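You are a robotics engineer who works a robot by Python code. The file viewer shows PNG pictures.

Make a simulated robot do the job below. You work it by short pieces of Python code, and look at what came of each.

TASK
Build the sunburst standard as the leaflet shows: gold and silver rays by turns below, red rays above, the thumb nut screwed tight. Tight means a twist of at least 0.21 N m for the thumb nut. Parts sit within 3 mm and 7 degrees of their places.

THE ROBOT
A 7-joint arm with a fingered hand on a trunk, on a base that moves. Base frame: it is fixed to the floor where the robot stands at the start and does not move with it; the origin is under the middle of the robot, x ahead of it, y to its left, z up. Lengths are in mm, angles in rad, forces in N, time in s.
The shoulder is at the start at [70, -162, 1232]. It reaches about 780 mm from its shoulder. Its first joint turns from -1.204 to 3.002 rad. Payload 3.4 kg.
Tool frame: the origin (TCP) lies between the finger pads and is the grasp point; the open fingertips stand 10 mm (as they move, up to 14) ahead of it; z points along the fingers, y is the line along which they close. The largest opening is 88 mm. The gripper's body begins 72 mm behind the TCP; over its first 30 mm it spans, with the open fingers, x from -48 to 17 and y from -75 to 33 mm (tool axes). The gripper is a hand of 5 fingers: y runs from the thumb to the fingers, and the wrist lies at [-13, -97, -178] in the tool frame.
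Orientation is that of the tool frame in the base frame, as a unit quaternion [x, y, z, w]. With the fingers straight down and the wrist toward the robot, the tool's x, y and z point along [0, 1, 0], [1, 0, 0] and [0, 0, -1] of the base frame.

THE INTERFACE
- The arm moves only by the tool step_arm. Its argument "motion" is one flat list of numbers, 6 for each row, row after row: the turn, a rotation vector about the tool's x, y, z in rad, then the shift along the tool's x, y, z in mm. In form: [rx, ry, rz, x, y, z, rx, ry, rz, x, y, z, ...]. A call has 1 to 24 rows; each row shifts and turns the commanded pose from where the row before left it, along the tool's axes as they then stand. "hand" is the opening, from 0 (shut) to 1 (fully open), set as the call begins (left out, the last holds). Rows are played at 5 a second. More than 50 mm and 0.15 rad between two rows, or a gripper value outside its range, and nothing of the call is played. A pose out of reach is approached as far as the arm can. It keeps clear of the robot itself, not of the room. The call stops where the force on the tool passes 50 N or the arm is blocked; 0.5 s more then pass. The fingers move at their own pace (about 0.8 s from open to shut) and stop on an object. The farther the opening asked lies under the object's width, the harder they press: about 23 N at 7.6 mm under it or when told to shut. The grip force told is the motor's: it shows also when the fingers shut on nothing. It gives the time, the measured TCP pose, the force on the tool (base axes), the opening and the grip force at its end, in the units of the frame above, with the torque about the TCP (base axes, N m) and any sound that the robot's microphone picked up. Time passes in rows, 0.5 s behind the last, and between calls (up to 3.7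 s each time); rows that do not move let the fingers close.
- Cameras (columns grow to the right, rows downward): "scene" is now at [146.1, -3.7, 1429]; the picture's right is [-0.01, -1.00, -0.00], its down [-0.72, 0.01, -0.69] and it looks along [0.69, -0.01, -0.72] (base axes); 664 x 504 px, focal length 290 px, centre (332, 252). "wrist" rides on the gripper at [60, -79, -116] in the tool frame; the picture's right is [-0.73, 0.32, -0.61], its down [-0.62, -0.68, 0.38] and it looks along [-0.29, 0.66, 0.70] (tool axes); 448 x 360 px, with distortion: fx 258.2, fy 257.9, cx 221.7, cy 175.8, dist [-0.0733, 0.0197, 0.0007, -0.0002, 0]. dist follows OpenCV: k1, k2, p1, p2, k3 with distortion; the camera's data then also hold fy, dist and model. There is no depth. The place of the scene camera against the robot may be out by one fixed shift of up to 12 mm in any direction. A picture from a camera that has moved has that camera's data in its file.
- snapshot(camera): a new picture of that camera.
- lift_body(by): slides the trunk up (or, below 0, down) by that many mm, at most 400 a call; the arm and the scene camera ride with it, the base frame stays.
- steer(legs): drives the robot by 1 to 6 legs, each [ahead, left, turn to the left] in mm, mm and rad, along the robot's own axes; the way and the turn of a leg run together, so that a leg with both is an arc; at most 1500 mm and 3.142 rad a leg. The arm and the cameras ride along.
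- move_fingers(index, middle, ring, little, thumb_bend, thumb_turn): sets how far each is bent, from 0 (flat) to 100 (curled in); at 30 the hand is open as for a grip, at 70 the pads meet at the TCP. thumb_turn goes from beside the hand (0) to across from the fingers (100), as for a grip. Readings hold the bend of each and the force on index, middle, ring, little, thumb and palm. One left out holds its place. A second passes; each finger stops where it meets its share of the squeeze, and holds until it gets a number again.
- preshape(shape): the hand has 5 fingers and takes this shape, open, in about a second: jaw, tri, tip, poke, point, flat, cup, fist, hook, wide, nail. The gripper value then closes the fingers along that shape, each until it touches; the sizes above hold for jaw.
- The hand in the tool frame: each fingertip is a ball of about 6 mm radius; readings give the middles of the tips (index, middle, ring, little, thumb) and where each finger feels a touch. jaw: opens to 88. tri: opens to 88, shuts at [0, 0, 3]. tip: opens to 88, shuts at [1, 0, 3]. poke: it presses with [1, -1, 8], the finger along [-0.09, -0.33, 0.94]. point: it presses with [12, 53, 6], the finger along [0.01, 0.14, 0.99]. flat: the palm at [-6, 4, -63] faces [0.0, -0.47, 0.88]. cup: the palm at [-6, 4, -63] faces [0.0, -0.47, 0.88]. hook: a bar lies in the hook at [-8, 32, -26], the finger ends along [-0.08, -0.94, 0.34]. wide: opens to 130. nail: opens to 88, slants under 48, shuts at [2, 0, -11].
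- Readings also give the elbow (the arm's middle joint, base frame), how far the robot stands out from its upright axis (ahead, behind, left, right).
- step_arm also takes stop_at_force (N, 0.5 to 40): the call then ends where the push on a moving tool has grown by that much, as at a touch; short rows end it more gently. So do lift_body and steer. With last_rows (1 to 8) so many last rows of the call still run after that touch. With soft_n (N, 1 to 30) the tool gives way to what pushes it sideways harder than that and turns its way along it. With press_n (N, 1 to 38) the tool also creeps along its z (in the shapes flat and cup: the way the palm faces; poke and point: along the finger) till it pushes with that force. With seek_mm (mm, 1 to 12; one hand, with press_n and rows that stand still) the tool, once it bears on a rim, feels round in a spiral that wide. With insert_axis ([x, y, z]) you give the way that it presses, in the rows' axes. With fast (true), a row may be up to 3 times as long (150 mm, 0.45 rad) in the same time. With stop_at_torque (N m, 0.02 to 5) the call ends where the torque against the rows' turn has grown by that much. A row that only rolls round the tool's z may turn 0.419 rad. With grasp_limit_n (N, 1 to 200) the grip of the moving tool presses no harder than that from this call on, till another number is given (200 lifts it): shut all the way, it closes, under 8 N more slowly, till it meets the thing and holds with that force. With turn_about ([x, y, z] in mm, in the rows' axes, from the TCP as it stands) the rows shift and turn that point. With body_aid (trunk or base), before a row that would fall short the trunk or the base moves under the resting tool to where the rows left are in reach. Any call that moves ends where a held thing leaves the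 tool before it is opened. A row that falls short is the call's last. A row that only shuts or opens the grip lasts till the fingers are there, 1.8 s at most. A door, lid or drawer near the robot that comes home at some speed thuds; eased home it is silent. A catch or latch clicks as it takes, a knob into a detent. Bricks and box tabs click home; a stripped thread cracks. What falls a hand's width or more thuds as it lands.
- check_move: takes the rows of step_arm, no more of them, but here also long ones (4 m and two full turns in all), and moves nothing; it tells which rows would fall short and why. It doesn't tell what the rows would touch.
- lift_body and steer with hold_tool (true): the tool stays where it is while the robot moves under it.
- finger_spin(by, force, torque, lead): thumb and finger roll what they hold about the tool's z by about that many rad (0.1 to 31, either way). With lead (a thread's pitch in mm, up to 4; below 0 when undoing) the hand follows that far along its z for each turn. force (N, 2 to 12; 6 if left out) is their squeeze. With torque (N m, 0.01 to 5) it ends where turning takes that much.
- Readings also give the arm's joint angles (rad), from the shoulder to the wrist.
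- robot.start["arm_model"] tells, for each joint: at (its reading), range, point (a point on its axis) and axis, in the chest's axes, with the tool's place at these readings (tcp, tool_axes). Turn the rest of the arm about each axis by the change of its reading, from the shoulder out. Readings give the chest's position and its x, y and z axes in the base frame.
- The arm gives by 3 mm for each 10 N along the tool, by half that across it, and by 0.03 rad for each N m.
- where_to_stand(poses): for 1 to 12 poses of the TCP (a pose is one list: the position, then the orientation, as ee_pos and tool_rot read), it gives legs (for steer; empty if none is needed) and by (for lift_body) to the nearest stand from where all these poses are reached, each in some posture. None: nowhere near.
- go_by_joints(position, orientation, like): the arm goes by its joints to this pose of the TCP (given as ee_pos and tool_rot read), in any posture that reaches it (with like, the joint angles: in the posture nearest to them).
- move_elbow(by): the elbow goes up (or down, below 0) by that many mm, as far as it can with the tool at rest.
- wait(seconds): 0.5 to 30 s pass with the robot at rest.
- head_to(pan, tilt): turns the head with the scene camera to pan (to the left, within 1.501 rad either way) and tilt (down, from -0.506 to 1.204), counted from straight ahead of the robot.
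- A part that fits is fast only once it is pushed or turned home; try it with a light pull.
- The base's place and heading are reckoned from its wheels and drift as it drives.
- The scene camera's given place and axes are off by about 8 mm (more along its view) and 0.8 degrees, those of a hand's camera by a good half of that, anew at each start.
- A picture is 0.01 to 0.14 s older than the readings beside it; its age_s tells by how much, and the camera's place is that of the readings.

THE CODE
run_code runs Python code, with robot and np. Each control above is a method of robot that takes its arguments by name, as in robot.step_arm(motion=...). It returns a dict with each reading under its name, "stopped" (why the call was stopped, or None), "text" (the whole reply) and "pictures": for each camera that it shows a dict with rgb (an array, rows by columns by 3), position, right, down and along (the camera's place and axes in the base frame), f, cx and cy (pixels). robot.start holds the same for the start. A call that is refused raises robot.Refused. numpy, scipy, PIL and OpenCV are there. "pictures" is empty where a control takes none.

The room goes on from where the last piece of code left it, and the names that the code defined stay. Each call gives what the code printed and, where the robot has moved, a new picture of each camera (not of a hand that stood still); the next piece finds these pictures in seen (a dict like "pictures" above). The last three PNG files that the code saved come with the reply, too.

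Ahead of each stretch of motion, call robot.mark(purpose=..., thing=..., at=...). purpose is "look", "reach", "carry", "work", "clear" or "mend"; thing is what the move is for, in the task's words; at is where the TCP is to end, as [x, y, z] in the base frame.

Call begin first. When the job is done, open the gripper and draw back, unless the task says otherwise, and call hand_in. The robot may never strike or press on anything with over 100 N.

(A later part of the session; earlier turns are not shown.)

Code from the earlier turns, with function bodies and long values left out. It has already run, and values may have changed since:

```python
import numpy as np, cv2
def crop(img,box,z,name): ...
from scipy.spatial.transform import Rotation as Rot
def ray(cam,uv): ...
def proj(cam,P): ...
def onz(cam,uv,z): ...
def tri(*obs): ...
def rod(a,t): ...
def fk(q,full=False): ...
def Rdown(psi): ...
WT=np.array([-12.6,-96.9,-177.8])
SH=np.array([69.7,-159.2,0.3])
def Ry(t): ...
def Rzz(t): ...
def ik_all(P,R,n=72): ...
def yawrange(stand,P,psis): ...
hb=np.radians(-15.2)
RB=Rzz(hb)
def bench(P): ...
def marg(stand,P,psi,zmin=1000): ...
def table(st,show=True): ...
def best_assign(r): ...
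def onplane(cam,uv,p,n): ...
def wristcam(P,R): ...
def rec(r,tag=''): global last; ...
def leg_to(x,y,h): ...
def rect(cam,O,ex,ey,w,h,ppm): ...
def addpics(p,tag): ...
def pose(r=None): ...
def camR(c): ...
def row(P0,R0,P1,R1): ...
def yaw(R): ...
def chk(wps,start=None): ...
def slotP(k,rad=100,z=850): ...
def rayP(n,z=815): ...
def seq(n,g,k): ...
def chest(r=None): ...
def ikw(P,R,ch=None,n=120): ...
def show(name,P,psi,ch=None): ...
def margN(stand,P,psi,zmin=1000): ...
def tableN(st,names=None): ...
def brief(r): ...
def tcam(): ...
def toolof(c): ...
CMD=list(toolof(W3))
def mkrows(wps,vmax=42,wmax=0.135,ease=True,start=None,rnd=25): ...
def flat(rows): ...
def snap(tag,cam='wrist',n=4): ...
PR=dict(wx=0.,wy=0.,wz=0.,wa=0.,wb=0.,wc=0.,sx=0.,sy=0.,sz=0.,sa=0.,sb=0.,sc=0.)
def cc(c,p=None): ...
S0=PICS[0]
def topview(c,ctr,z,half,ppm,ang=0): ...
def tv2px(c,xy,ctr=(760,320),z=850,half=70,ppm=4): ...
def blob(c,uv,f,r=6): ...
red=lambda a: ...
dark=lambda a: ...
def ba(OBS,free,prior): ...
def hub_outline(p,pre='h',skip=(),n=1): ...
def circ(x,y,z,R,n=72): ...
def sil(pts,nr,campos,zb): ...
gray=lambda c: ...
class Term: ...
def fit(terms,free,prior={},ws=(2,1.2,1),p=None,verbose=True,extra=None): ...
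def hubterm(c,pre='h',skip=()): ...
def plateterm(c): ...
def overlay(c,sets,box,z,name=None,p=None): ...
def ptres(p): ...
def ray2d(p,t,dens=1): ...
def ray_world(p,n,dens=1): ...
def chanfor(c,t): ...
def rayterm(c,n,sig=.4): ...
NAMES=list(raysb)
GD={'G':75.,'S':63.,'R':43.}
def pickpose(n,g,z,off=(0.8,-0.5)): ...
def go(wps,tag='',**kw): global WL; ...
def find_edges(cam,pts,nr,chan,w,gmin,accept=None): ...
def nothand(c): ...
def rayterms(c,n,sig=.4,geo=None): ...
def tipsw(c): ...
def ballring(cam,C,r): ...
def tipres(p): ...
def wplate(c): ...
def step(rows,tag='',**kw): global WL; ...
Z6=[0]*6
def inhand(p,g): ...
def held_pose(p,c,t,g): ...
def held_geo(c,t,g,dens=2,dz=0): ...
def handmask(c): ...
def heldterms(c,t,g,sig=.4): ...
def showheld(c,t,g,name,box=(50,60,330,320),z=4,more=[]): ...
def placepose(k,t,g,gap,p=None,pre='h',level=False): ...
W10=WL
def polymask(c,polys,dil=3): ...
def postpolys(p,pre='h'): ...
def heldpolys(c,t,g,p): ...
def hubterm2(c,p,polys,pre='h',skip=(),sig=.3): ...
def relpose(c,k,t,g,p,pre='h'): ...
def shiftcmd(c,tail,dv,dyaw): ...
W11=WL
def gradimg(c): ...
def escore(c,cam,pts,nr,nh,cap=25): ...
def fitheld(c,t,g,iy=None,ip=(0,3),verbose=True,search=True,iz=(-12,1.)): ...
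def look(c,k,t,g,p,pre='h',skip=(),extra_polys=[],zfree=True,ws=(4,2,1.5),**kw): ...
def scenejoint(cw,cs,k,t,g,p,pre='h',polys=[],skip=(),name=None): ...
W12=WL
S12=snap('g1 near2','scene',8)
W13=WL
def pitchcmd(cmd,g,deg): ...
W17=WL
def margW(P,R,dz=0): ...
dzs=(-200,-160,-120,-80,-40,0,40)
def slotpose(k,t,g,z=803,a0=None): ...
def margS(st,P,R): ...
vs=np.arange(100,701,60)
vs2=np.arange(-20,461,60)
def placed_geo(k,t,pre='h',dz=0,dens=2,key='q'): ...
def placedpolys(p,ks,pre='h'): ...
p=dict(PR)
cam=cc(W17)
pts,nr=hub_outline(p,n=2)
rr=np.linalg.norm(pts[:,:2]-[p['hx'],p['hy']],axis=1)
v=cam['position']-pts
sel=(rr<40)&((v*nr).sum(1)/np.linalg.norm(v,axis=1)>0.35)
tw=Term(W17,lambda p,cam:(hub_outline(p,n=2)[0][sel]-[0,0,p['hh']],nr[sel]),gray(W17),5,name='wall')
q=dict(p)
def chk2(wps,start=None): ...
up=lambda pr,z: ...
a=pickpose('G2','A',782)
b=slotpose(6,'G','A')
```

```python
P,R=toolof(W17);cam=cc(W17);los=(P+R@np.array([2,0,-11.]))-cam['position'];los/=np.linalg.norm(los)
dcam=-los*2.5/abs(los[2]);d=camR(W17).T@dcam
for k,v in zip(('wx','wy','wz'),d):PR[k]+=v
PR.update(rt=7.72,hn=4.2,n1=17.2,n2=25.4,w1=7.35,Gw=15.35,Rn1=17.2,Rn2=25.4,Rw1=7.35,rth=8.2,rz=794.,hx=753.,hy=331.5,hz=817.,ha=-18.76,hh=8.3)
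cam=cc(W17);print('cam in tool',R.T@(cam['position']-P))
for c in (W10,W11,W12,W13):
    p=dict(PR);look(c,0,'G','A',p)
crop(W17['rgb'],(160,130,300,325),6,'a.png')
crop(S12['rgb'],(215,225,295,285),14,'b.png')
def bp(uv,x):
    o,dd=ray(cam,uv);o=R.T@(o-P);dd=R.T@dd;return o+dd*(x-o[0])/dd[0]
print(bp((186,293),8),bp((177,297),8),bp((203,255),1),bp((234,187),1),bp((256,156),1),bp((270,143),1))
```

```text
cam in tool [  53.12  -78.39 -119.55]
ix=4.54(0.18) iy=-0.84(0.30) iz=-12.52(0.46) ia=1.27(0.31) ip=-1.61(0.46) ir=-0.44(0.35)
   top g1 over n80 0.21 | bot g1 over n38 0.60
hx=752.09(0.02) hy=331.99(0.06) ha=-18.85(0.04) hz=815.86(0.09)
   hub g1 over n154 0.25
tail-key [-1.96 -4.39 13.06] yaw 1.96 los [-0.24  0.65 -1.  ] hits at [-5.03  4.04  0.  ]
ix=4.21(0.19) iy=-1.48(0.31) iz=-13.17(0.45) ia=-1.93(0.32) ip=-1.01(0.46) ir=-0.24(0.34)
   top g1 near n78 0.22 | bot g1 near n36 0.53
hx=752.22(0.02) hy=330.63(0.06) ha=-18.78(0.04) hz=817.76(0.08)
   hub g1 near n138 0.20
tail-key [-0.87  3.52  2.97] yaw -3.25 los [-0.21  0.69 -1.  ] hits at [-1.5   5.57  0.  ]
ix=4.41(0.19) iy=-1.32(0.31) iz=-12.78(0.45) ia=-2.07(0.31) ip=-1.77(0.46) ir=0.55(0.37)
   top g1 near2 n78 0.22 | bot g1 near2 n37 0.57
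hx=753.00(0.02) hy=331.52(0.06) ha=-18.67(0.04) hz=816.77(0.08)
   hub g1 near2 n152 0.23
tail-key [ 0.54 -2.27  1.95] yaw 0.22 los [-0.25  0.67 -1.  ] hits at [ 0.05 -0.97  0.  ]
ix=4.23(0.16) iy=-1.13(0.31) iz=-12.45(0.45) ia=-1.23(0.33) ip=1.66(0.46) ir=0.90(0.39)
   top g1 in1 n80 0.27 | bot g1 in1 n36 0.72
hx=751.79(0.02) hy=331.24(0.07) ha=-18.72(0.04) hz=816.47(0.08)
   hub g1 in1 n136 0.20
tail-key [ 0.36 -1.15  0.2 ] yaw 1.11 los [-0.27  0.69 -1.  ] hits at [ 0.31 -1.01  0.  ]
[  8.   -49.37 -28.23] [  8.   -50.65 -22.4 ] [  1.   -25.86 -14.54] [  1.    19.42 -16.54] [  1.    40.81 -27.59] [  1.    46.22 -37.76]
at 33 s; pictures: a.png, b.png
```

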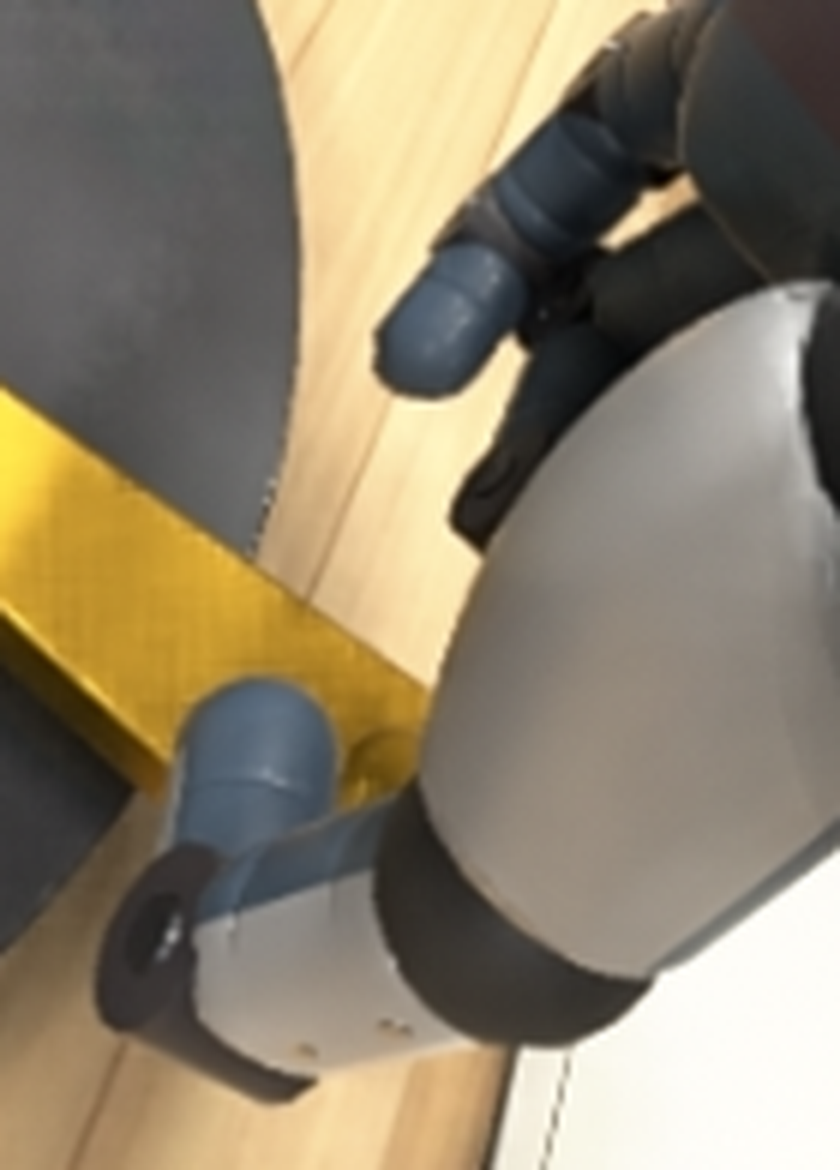

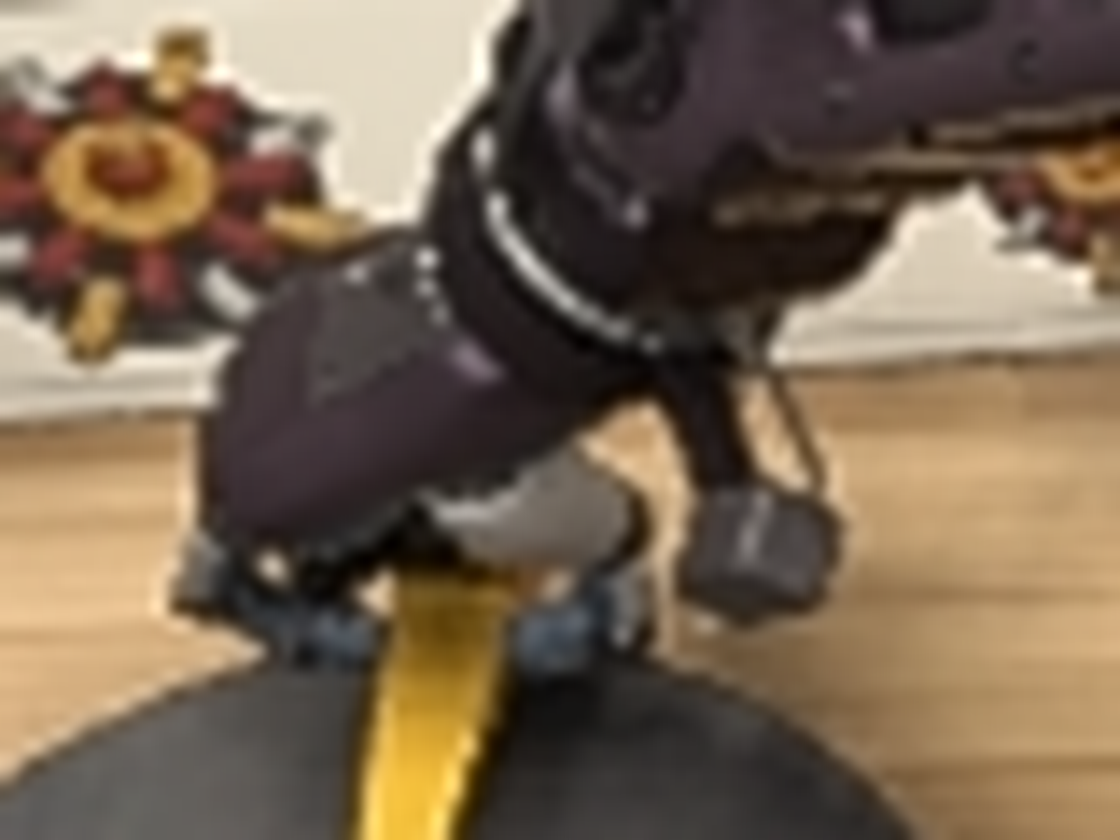

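```python
def pickpose(n,g,z,off=(1.5,-0.7),p=None):
    p=p or PR;th=np.radians(p[n+'a']);sg=1 if g=='A' else -1;R=Rdown(th+sg*np.pi/2)
    return np.array([p[n+'x']+GD[n[0]]*np.cos(th),p[n+'y']+GD[n[0]]*np.sin(th),z])-R@np.array([off[0],off[1],0]),R
def fitlying(c,n,rng=7,name='a.png',da=3):
    cam=cc(c);nh=nothand(c);q=dict(PR);best=(-1,None);x0,y0,a0=PR[n+'x'],PR[n+'y'],PR[n+'a'];th=np.radians(a0)
    pts,nr=ray_world(q,n,2);near=((cam['position']-pts)*nr).sum(1)>30;g=np.array([x0,y0])+GD[n[0]]*.6*np.array([np.cos(th),np.sin(th)])
    for a in np.arange(-da,da+.1,1.):
        q[n+'a']=a0+a;t=np.radians(a0+a);q[n+'x'],q[n+'y']=g-GD[n[0]]*.6*np.array([np.cos(t),np.sin(t)]);pts,nr=ray_world(q,n,2)
        pts=np.vstack([pts,pts[near]-[0,0,PR['rth']]]);nr=np.vstack([nr,nr[near]])
        for dx in np.arange(-rng,rng+.1,1.):
            for dy in np.arange(-rng,rng+.1,1.):
                sc=escore(c,cam,pts+[dx,dy,0],nr,nh)
                if sc>best[0]:best=(sc,(q[n+'x']+dx,q[n+'y']+dy,a0+a))
    PR[n+'x'],PR[n+'y'],PR[n+'a']=best[1]
    fit(rayterms(c,n),[n+'x',n+'y',n+'a'],ws=(2,1.5,1.2));print('moved by %.1f %.1f %.1f'%(PR[n+'x']-x0,PR[n+'y']-y0,PR[n+'a']-a0))
    if name:overlay(c,[(ray_world(PR,n,2)[0],(0,0,255)),(ray_world(PR,n,2)[0]-[0,0,PR['rth']],(0,255,255))],(30,60,400,360),3,name)
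a=pickpose('G2','A',810)
robot.mark(purpose='reach',thing='second gold ray',at=[float(x) for x in a[0]-[0,0,28]])
r=go([(CMD[0]+[-12,-45,12],CMD[1]),(a[0]+[8,30,35],a[1]),a],'g2 hover',hand=32/88)
fitlying(WL,'G2')
```

```text
t 36.0 stop None pos [760.0, -63.8, 809.2] psi_b 87.5 F [-0.2, 0.9, 0.0] M [0.03, 0.03, 0.0] w 31.7 ff 0.0 fingers [0.0, 0.1, 0.1, 0.0, 0.0, 0.0] 
  q [-0.131, 1.218, -0.857, 0.93, -0.122, 0.719, 0.92] chest z 1331.3 
  true [761.39 -65.97 809.66] err [ 1.45 -3.61 -0.34] rot mrad [-1.65 -4.68 -1.99] tips [0.8, 22.1, -9.7] [0.9, -23.1, -12.3]
G2x=684.88(0.07) G2y=-43.03(0.05) G2a=-17.39(0.06)
   G2 g2 hover n92 0.22 | G2b g2 hover n41 0.14
moved by -1.9 -3.1 0.2
at 36 s; pictures: scene, wrist, a.png
```

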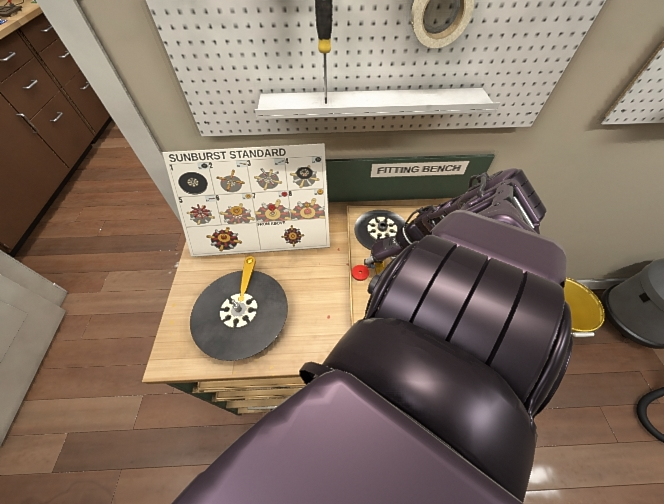

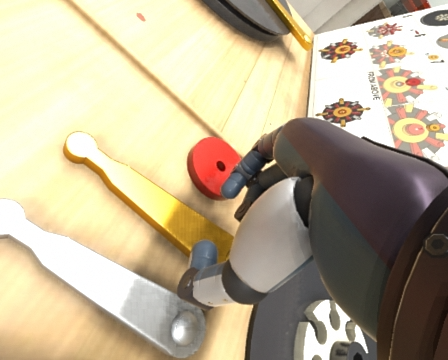

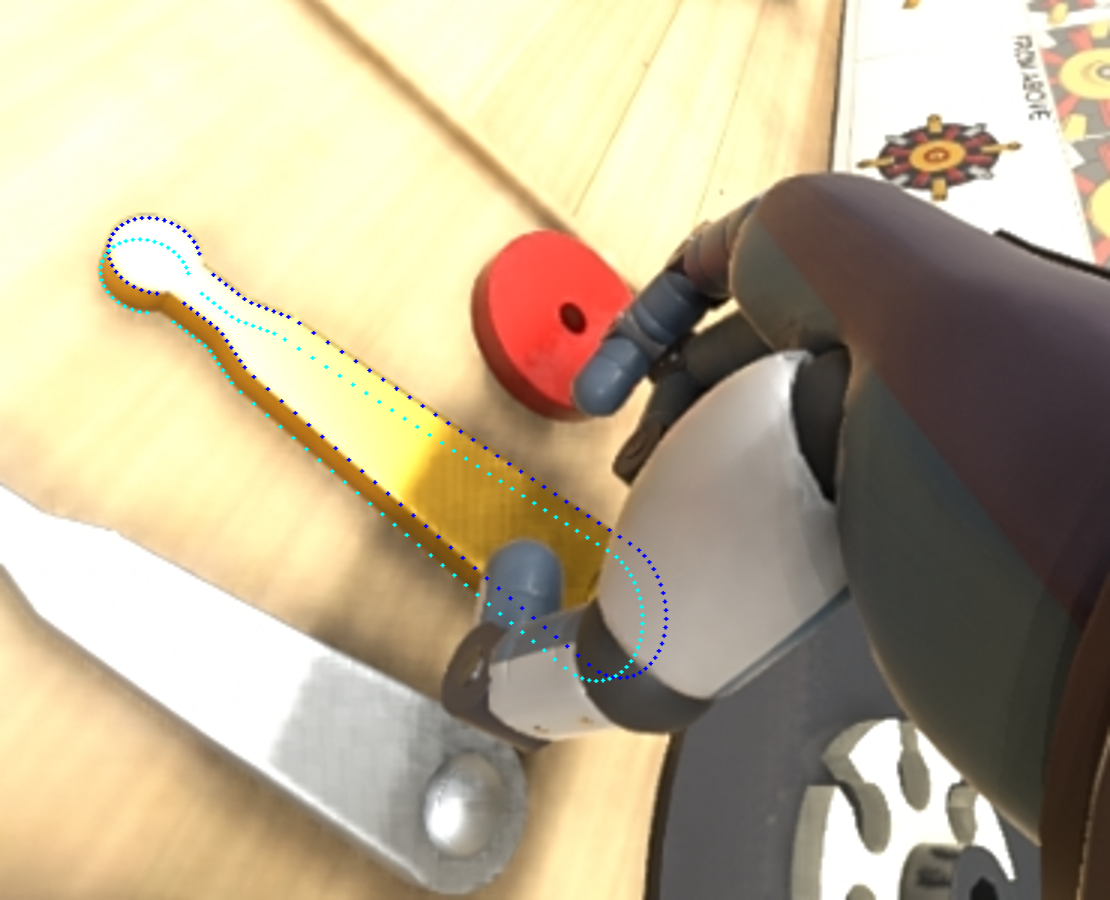

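```python
W18=WL
fitlying(W18,'S1',name=None)
fit(rayterms(W18,'S1'),['S1x','S1y','S1a','SL','Sw'],ws=(3,2,1.5))
PR.update(Wx=778.,Wy=-12.,Wz=793.,WR=24.,Wth=7.)
def discterms(c,x,y,z,R,th,n=60,sig=.4,name='disc',gmin=10,extra=None):
    nh=nothand(c);im=c['rgb'].astype(float);cam=cc(c);g=lambda p,k:p[k] if isinstance(k,str) else (k(p) if callable(k) else k)
    geo=lambda p:circ(g(p,x),g(p,y),g(p,z),g(p,R),n)
    pts,nr=geo(PR);v=cam['position']-pts;facing=(v*nr).sum(1)/np.linalg.norm(v,axis=1);wall=facing*g(PR,th)*cam['f']/np.linalg.norm(v,axis=1)
    top=(wall<0)|(wall>2.2);bot=wall>2.2;acc=lambda i,o,e:nh(e)&(extra(e) if extra else True)
    T=[Term(c,lambda p,cam:tuple(a[top] for a in geo(p)),im,gmin,acc,sig=sig,name=name)]
    if bot.sum()>3:T.append(Term(c,lambda p,cam:(geo(p)[0][bot]-[0,0,g(p,th)],nr[bot]),im,gmin,acc,sig=sig*1.3,name=name+'b'))
    return T
fit(discterms(W18,'Wx','Wy','Wz','WR','Wth'),['Wx','Wy'],ws=(6,4,2))
fit(discterms(W18,'Wx','Wy','Wz','WR','Wth'),['Wx','Wy','WR','Wz','Wth'],ws=(3,2,1.5),extra=lambda p:[(p['Wz']-p['Wth']-785.8)/.1])
P,R=pickpose('G2','A',782);print(R.T@(np.array([PR['Wx'],PR['Wy'],782])-P),R.T@(np.array([PR['S1x'],PR['S1y'],782])-P))
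overlay(W18,[(ray_world(PR,'S1',2)[0],(0,0,255)),(circ(PR['Wx'],PR['Wy'],PR['Wz'],PR['WR'])[0],(0,0,255)),(circ(PR['Wx'],PR['Wy'],PR['Wz']-PR['Wth'],PR['WR'])[0],(0,255,255))],(0,120,280,360),5,'a.png');
```

```text
S1x=669.69(0.15) S1y=-91.12(0.06) S1a=-16.81(0.07)
   S1 g2 hover n52 0.35 | S1b g2 hover n3 0.84
moved by -5.7 -2.3 0.5
S1x=669.65(0.11) S1y=-90.97(0.05) S1a=-17.42(0.09) SL=100.75(0.26) Sw=13.47(0.14)
   S1 g2 hover n67 0.22 | S1b g2 hover n1 0.13
Wx=775.15(0.14) Wy=-10.32(0.15)
   disc g2 hover n25 0.85 | discb g2 hover n17 1.15
Wx=776.42(0.21) Wy=-10.58(0.18) WR=25.30(0.13) Wz=794.35(0.22) Wth=8.55(0.20)
   disc g2 hover n31 0.22 | discb g2 hover n20 0.15
[-1.16 57.63  0.  ] [ 76.7 -51.    0. ]
at 36 s; pictures: a.png
```

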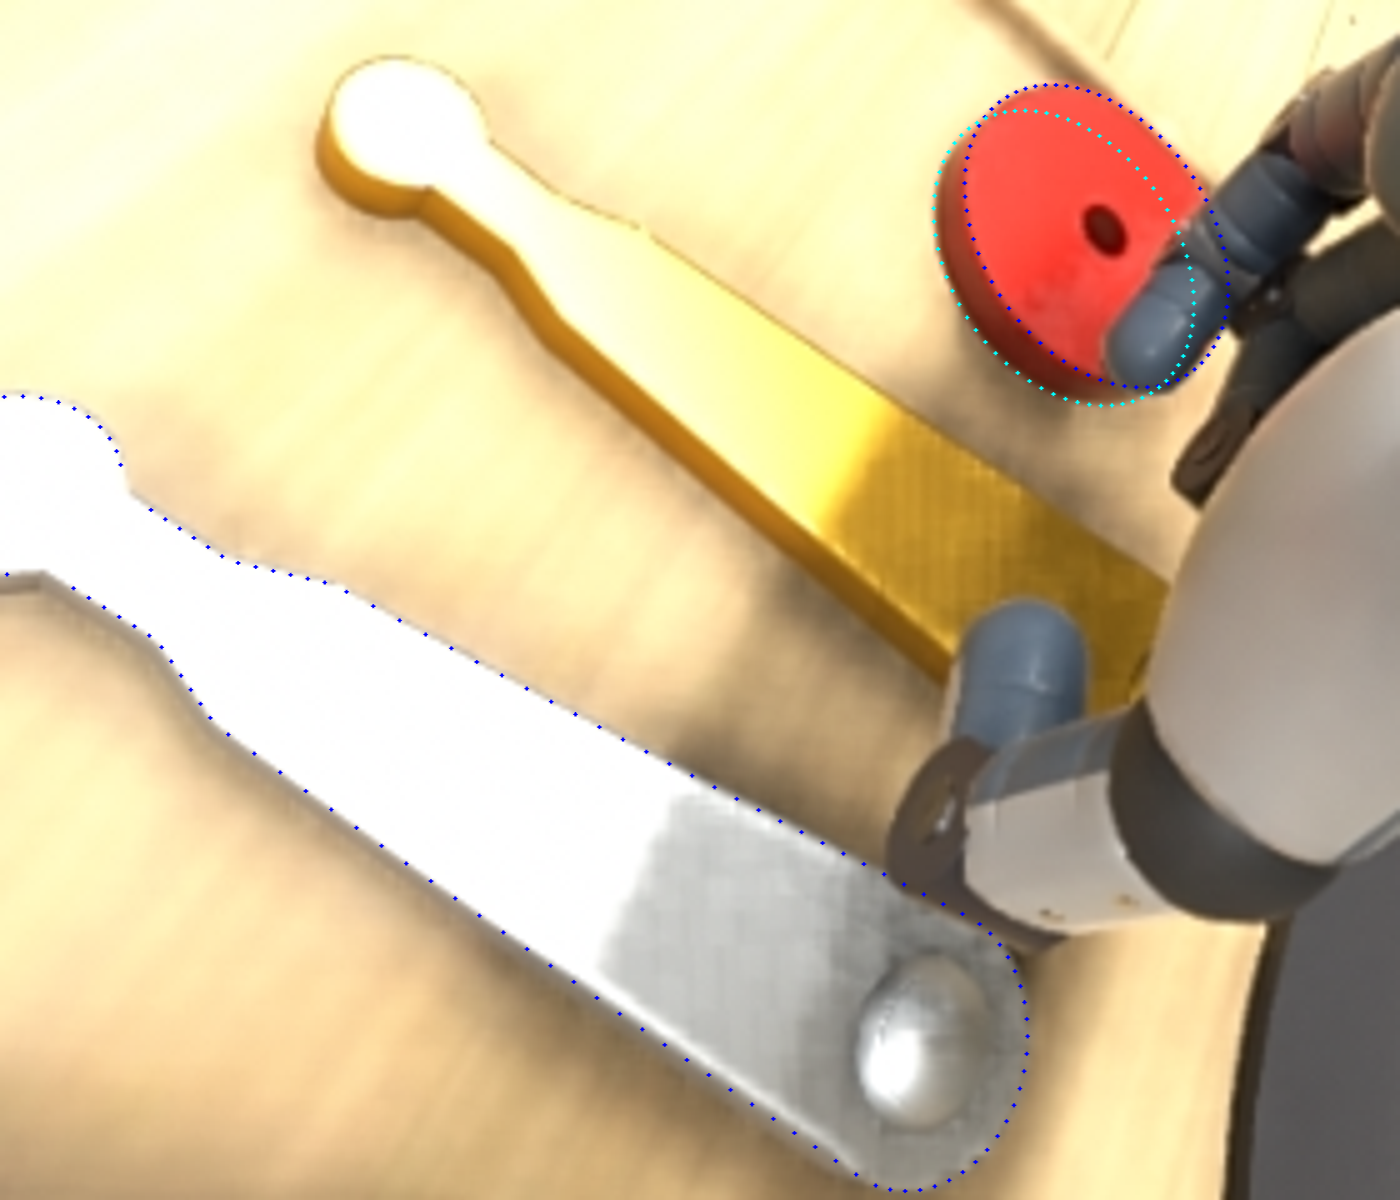

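```python
def to_true(P,R):
    """command that should bring the tool from its present true pose to P,R"""
    Pt,Rt=toolof(WL);return CMD[0]+(P-Pt),(R@Rt.T)@CMD[1]
P,R=pickpose('G2','A',785.5,(1.5,0.7))
r=go([to_true(P,R)],'g2 down',vmax=16)
r=step([[0,0,0,0,-.7,0]]*3+[Z6]*2,'g2 press',press_n=3,hand=26/88);print(r['touch'],r.get('mean force'))
crop(WL['rgb'],(50,90,290,330),5,'a.png')
```

```text
t 37.6 stop None pos [755.9, -63.4, 785.9] psi_b 88.1 F [-0.3, 1.1, 2.4] M [-0.06, 0.02, -0.03] w 32.7 ff 0.1 fingers [0.0, 0.0, 0.1, 0.0, 2.3, 0.1] 
  q [-0.072, 1.119, -0.878, 0.784, -0.171, 0.78, 0.901] chest z 1331.3 
  true [755.33 -64.63 785.57] err [-0.89 -1.67 -0.27] rot mrad [-2.75 -7.93 -0.01] tips [1.1, 22.3, -10.8] [0.9, -23.1, -12.3]
t 39.2 stop None pos [753.9, -64.5, 783.8] psi_b 88.1 F [0.4, 0.1, 2.1] M [-0.1, 0.03, 0.02] w 27.3 ff 0.1 fingers [0.1, 0.0, 0.1, 0.0, 2.6, 0.0] 
  q [-0.07, 1.115, -0.878, 0.773, -0.173, 0.785, 0.899] chest z 1331.3 
  true [754.52 -65.55 785.23] tips [1.2, 19.2, -10.9] [2.2, -21.2, -11.1]
[None, None, None, None, [-0.8, -38.9, -9.9]] [0.33, 0.21, 2.51]
at 39 s; pictures: scene, wrist, a.png
```

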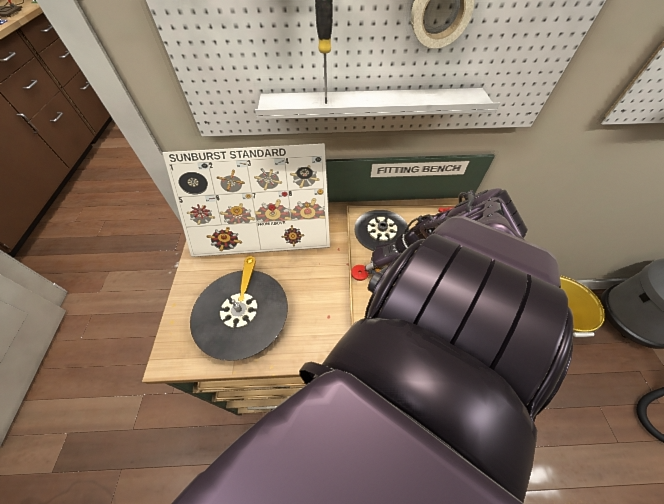

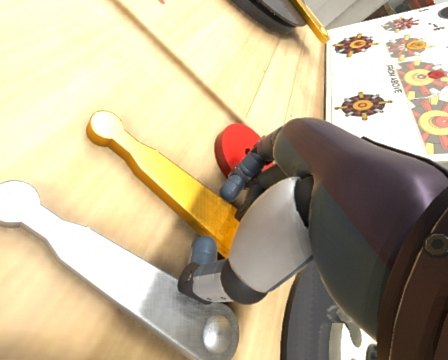

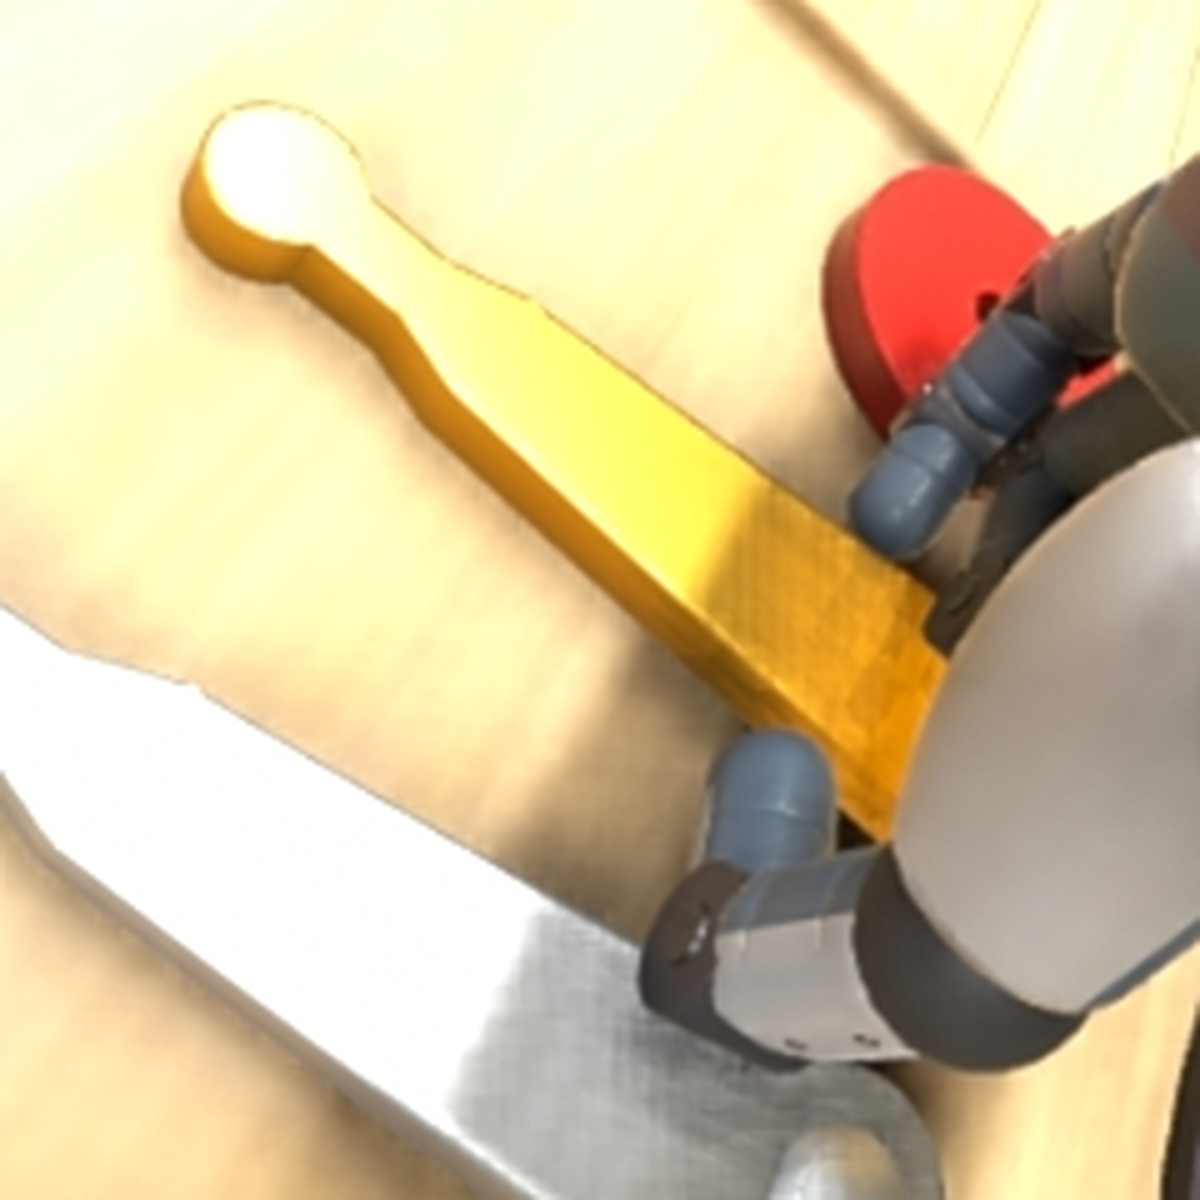

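```python
r=step([[0,0,0,0,.6,0]]*3+[Z6]*3,'g2 press2',press_n=4,hand=21.5/88);print(r['touch'],r.get('mean force'))
fitheld(WL,'G','A',iz=(-11,2))
showheld(WL,'G','A','a.png');
```

```text
t 42.9 stop None pos [754.5, -64.1, 781.6] psi_b 88.2 F [-0.5, -1.8, 2.0] M [0.05, 0.02, -0.01] w 20.5 ff 0.5 fingers [4.8, 0.1, 0.1, 0.0, 1.7, 0.0] 
  q [-0.054, 1.096, -0.881, 0.74, -0.182, 0.803, 0.895] chest z 1329.9 
  true [756.32 -65.01 781.82] tips [1.3, 16.3, -10.9] [1.5, -17.2, -12.1]
[[3.3, 12.2, -8.0], None, None, None, [1.7, -11.3, -12.2]] [-0.16, -1.03, 3.99]
ix=-0.90(0.14) iy=-0.16(0.34) iz=-12.31(0.51) ia=-0.49(0.34) ip=0.50(0.50) ir=-0.86(0.35)
   top g2 press2 n69 0.17 | bot g2 press2 n36 0.13
at 43 s; pictures: scene, wrist, a.png
```

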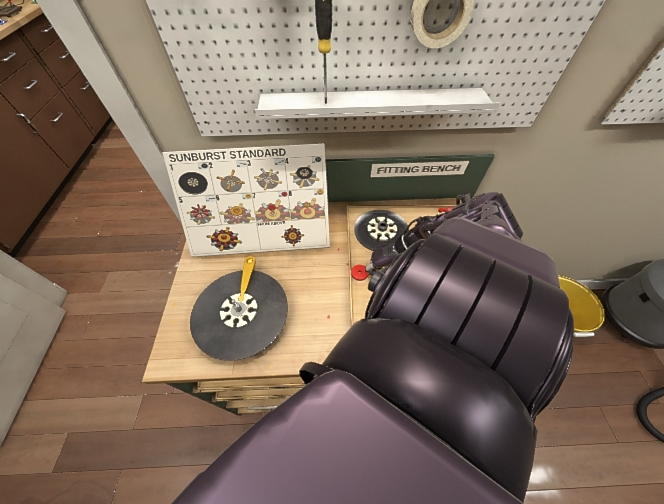

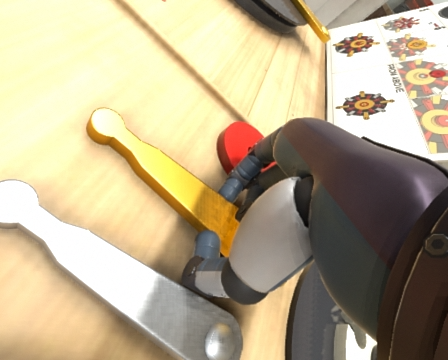

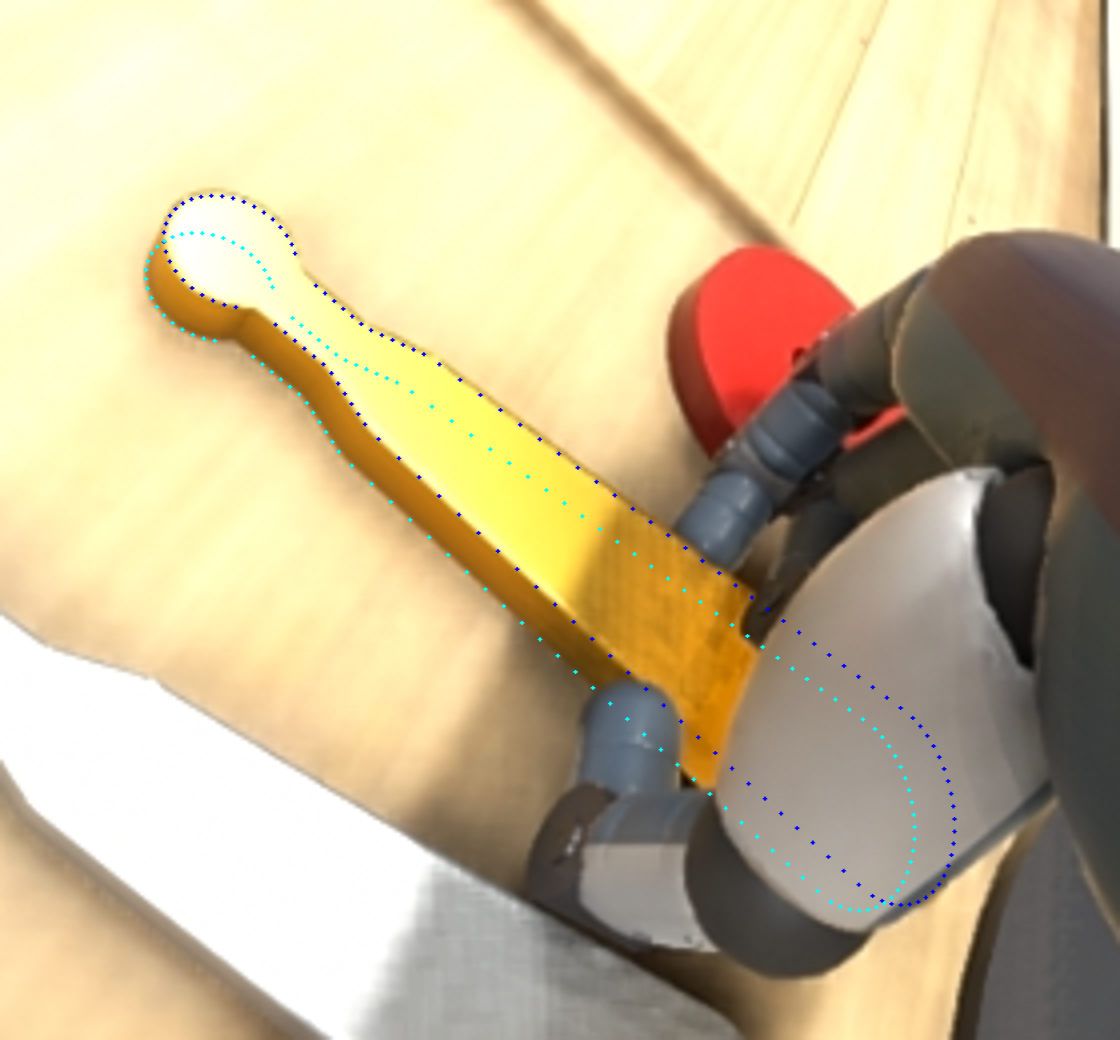

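```python
r=step([Z6]*3,'g2 shut',press_n=3,hand=0,grasp_limit_n=6);print(r['touch'])
CMD[:]=toolof(WL);fitheld(WL,'G','A')
PR.update(hx=753.,hy=331.5,hz=817.,ha=-18.76);PR['ip']=-1.5
P,R=placepose(6,'G','A',11)
robot.mark(purpose='carry',thing='second gold ray',at=[float(x) for x in P-[0,0,20]])
def midR(R0,R1,f):return R0@Rot.from_rotvec(f*Rot.from_matrix(R0.T@R1).as_rotvec()).as_matrix()
r=go([(CMD[0]+[0,0,8],CMD[1]),(CMD[0]+[0,0,45],CMD[1]),(P+[0,-25,25],midR(CMD[1],R,.9)),(P,R)],'g2 over',rnd=18)
p=dict(PR);d,ye,los,M,tail=look(WL,6,'G','A',p,extra_polys=placedpolys(p,[(0,'G')]),ws=(8,5,3,1.5))
showheld(WL,'G','A','a.png',(0,20,270,280),5,[(hub_outline(p,n=2)[0],(255,0,0))]);
```

```text
t 43.9 stop None pos [754.5, -63.9, 781.3] psi_b 88.2 F [-0.3, -0.5, 2.2] M [0.04, 0.01, -0.01] w 20.1 ff 6.1 fingers [7.6, 0.0, 0.1, 0.1, 6.2, 0.0] 
  q [-0.054, 1.096, -0.881, 0.742, -0.182, 0.801, 0.895] chest z 1329.9 
  true [756.25 -64.74 781.56] tips [2.0, 14.6, -11.4] [1.7, -16.7, -12.0]
[[0.0, 11.3, -8.4], None, None, None, [-0.6, -11.8, -8.6]]
ix=-0.52(0.14) iy=-0.51(0.31) iz=-12.99(0.46) ia=-0.56(0.32) ip=0.04(0.47) ir=-0.83(0.34)
   top g2 shut n72 0.18 | bot g2 shut n36 0.11
t 47.4 stop None pos [720.4, 232.1, 824.9] psi_b -2.9 F [-0.3, 0.0, -0.6] M [-0.01, -0.02, 0.0] w 19.1 ff 5.8 fingers [4.1, 0.1, 0.1, 0.0, 4.5, 0.0] 
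  q [-0.119, 0.173, -0.169, 1.749, -0.445, -1.349, 1.206] chest z 1329.2 
  true [718.53 232.85 824.9 ] err [-1.22  1.16 -0.28] rot mrad [-0.1   5.3  -1.89] tips [2.0, 14.6, -11.4] [1.9, -15.5, -11.0]
ix=-1.23(0.14) iy=-0.62(0.32) iz=-12.68(0.47) ia=1.88(0.34) ip=1.97(0.49) ir=0.73(0.36)
   top g2 over n76 0.20 | bot g2 over n34 0.56
hx=747.40(0.06) hy=333.02(0.02) ha=-18.86(0.04) hz=817.30(0.10)
   hub g2 over n132 0.19
tail-key [-0.79  1.41 14.54] yaw 2.42 los [-0.19  0.66 -1.  ] hits at [-3.54 11.02  0.  ]
at 47 s; pictures: scene, wrist, a.png
```

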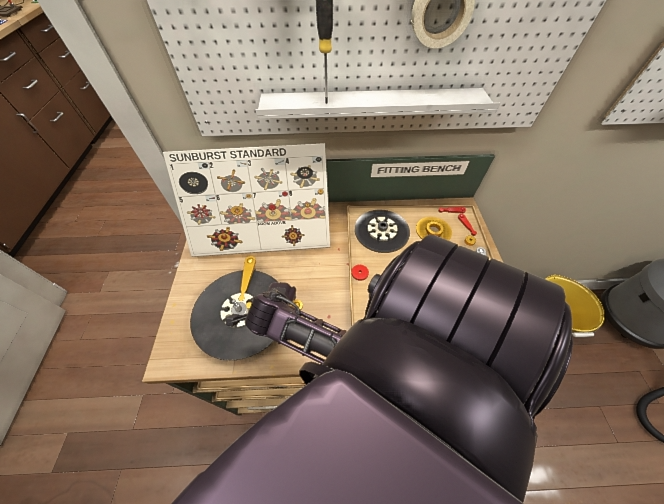

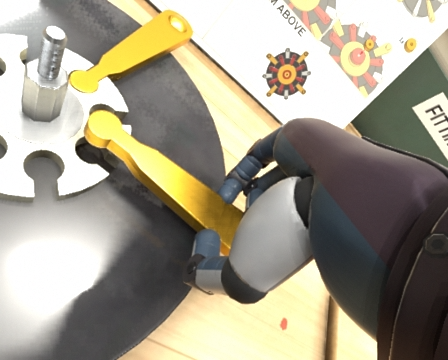

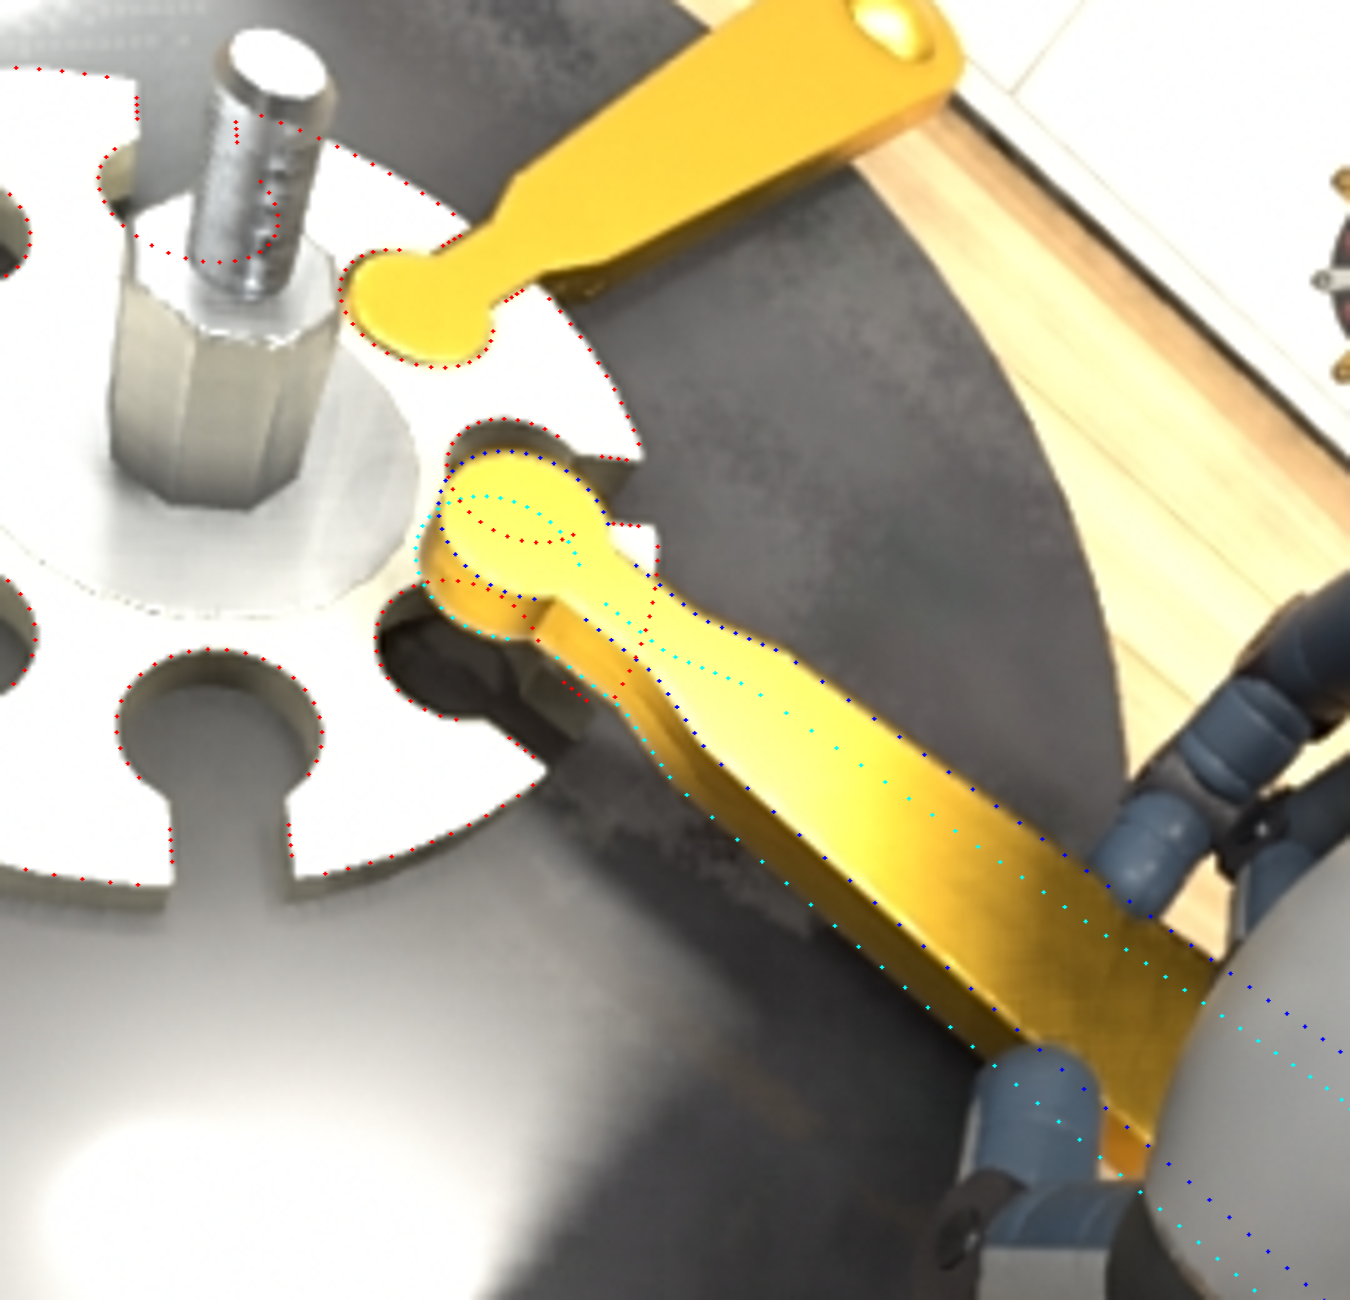

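```python
def aim(c,k,t,g,p,d,pitch,yawerr=0.,pre='h'):
    """command that puts the tail's bottom centre at d (slot axes, from the keyhole's top centre) with the ray pitched 'pitch' deg head-down"""
    a=np.radians(p[pre+'a']+45*k);M=Rzz(a);O,Rw=held_pose(p,c,t,g);tail=O-Rw[:,2]*p['rth'];P,R=toolof(c)
    x=Rw[:,0];b=a+np.radians(yawerr);pt=np.radians(pitch);xd=np.array([np.cos(b)*np.cos(pt),np.sin(b)*np.cos(pt),np.sin(pt)])
    Q=Rot.align_vectors([xd],[x])[0].as_matrix()
    K=np.array([p[pre+'x']+p['Rk']*np.cos(a),p[pre+'y']+p['Rk']*np.sin(a),p[pre+'z']])+M@np.array(d,float)
    return CMD[0]+(K+Q@(P-tail)-P),Q@CMD[1]
def raypitch(c,t,g,p):return np.degrees(np.arcsin(held_pose(p,c,t,g)[1][2,0]))
print(raypitch(WL,'G','A',p))
r=go([aim(WL,6,'G','A',p,(0.2,-0.6,1.5),3.)],'g2 near',vmax=6,wmax=.04,ease=False)
d,ye,los,M,tail=look(WL,6,'G','A',p,extra_polys=placedpolys(p,[(0,'G')]));print(raypitch(WL,'G','A',p))
showheld(WL,'G','A','a.png',(30,70,170,190),9,[(hub_outline(p,n=2)[0],(255,0,0))]);
```

```text
-1.8762781083184874
t 48.3 stop None pos [714.9, 234.1, 817.6] psi_b -5.4 F [-0.6, 0.4, 0.4] M [0.0, -0.04, 0.03] w 19.1 ff 6.2 fingers [4.3, 0.0, 0.1, 0.0, 4.3, 0.0] 
  q [-0.08, 0.103, -0.157, 1.679, -0.536, -1.41, 1.18] chest z 1330.3 
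  true [714.55 234.75 818.26] err [ 0.1   2.73 -0.19] rot mrad [-2.73 10.85 -1.4 ] tips [2.0, 14.6, -11.4] [1.9, -15.5, -11.0]
ix=-1.15(0.12) iy=-0.52(0.32) iz=-12.45(0.45) ia=1.87(0.33) ip=2.97(0.47) ir=1.03(0.36)
   top g2 near n77 0.17 | bot g2 near n29 0.52
hx=749.20(0.05) hy=333.84(0.02) ha=-18.78(0.03) hz=818.02(0.09)
   hub g2 near n130 0.19
tail-key [-0.62 -1.23  1.61] yaw -0.03 los [-0.07  0.66 -1.  ] hits at [-0.74 -0.16  0.  ]
2.251620858918552
at 48 s; pictures: scene, wrist, a.png
```

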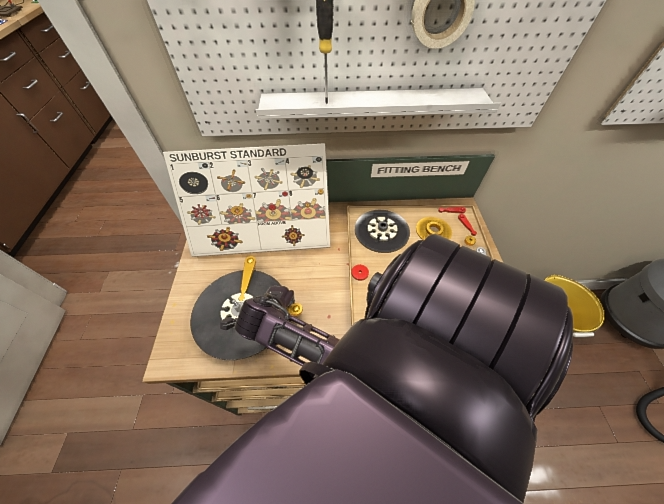

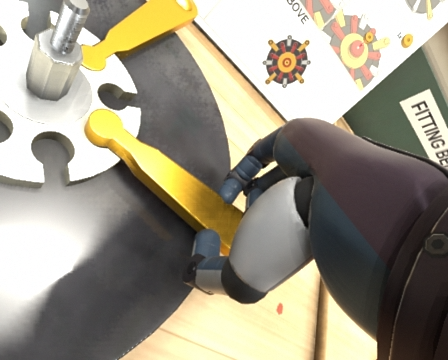

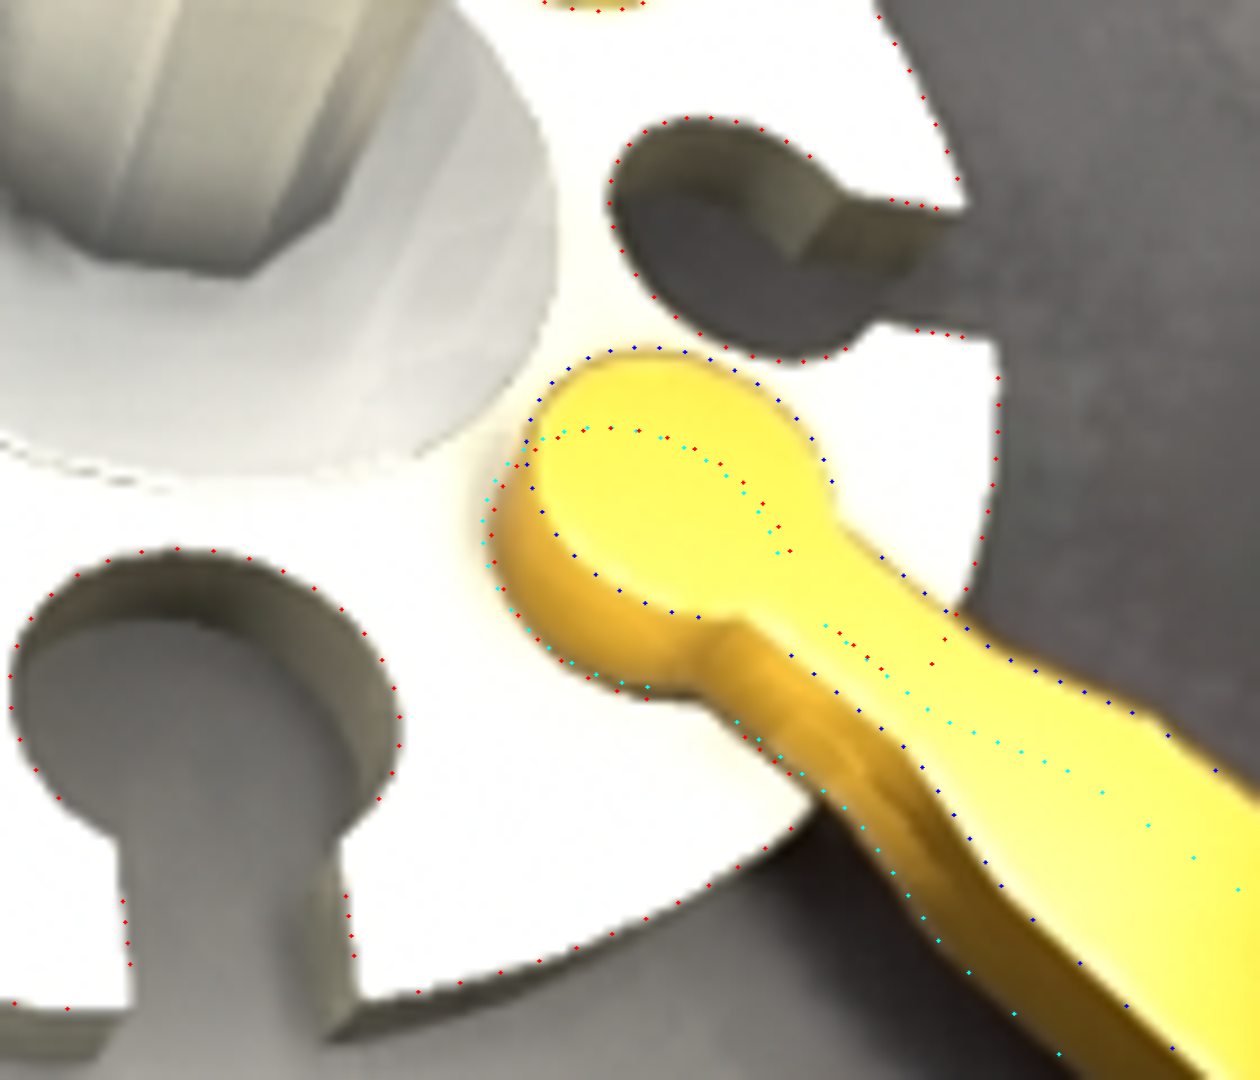

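```python
r=go([aim(WL,6,'G','A',p,(0.5,-0.2,0.),2.5),aim(WL,6,'G','A',p,(0.3,0.2,-6.5),2.)],'g2 in',vmax=2.2,wmax=.03,ease=False,rnd=0)
if r:
    d,ye,los,M,tail=look(WL,6,'G','A',p,extra_polys=placedpolys(p,[(0,'G')]));print(raypitch(WL,'G','A',p))
    showheld(WL,'G','A','a.png',(30,70,170,190),9,[(hub_outline(p,n=2)[0],(255,0,0))]);
```

```text
t 49.6 stop None pos [715.1, 231.5, 809.5] psi_b -5.4 F [0.4, -0.8, 0.3] M [0.03, 0.01, 0.0] w 19.1 ff 6.0 fingers [5.2, 0.0, 0.1, 0.1, 5.1, 0.1] 
  q [-0.079, 0.103, -0.157, 1.648, -0.539, -1.381, 1.196] chest z 1330.3 
  true [714.53 233.32 809.84] err [-1.01  2.64 -0.18] rot mrad [-5.88 10.68 -0.67] tips [2.0, 14.6, -11.4] [1.9, -15.5, -11.0]
ix=-1.08(0.12) iy=-0.60(0.32) iz=-12.74(0.44) ia=1.30(0.37) ip=10.35(0.48) ir=0.83(0.35)
   top g2 in n77 0.26 | bot g2 in n33 0.44
hx=748.32(0.05) hy=333.75(0.02) ha=-18.80(0.04) hz=817.83(0.08)
   hub g2 in n124 0.20
tail-key [-0.52  0.66  3.44] yaw -0.57 los [-0.09  0.74 -1.  ] hits at [-0.84  3.2   0.  ]
-5.210027982406684
at 50 s; pictures: scene, wrist, a.png
```

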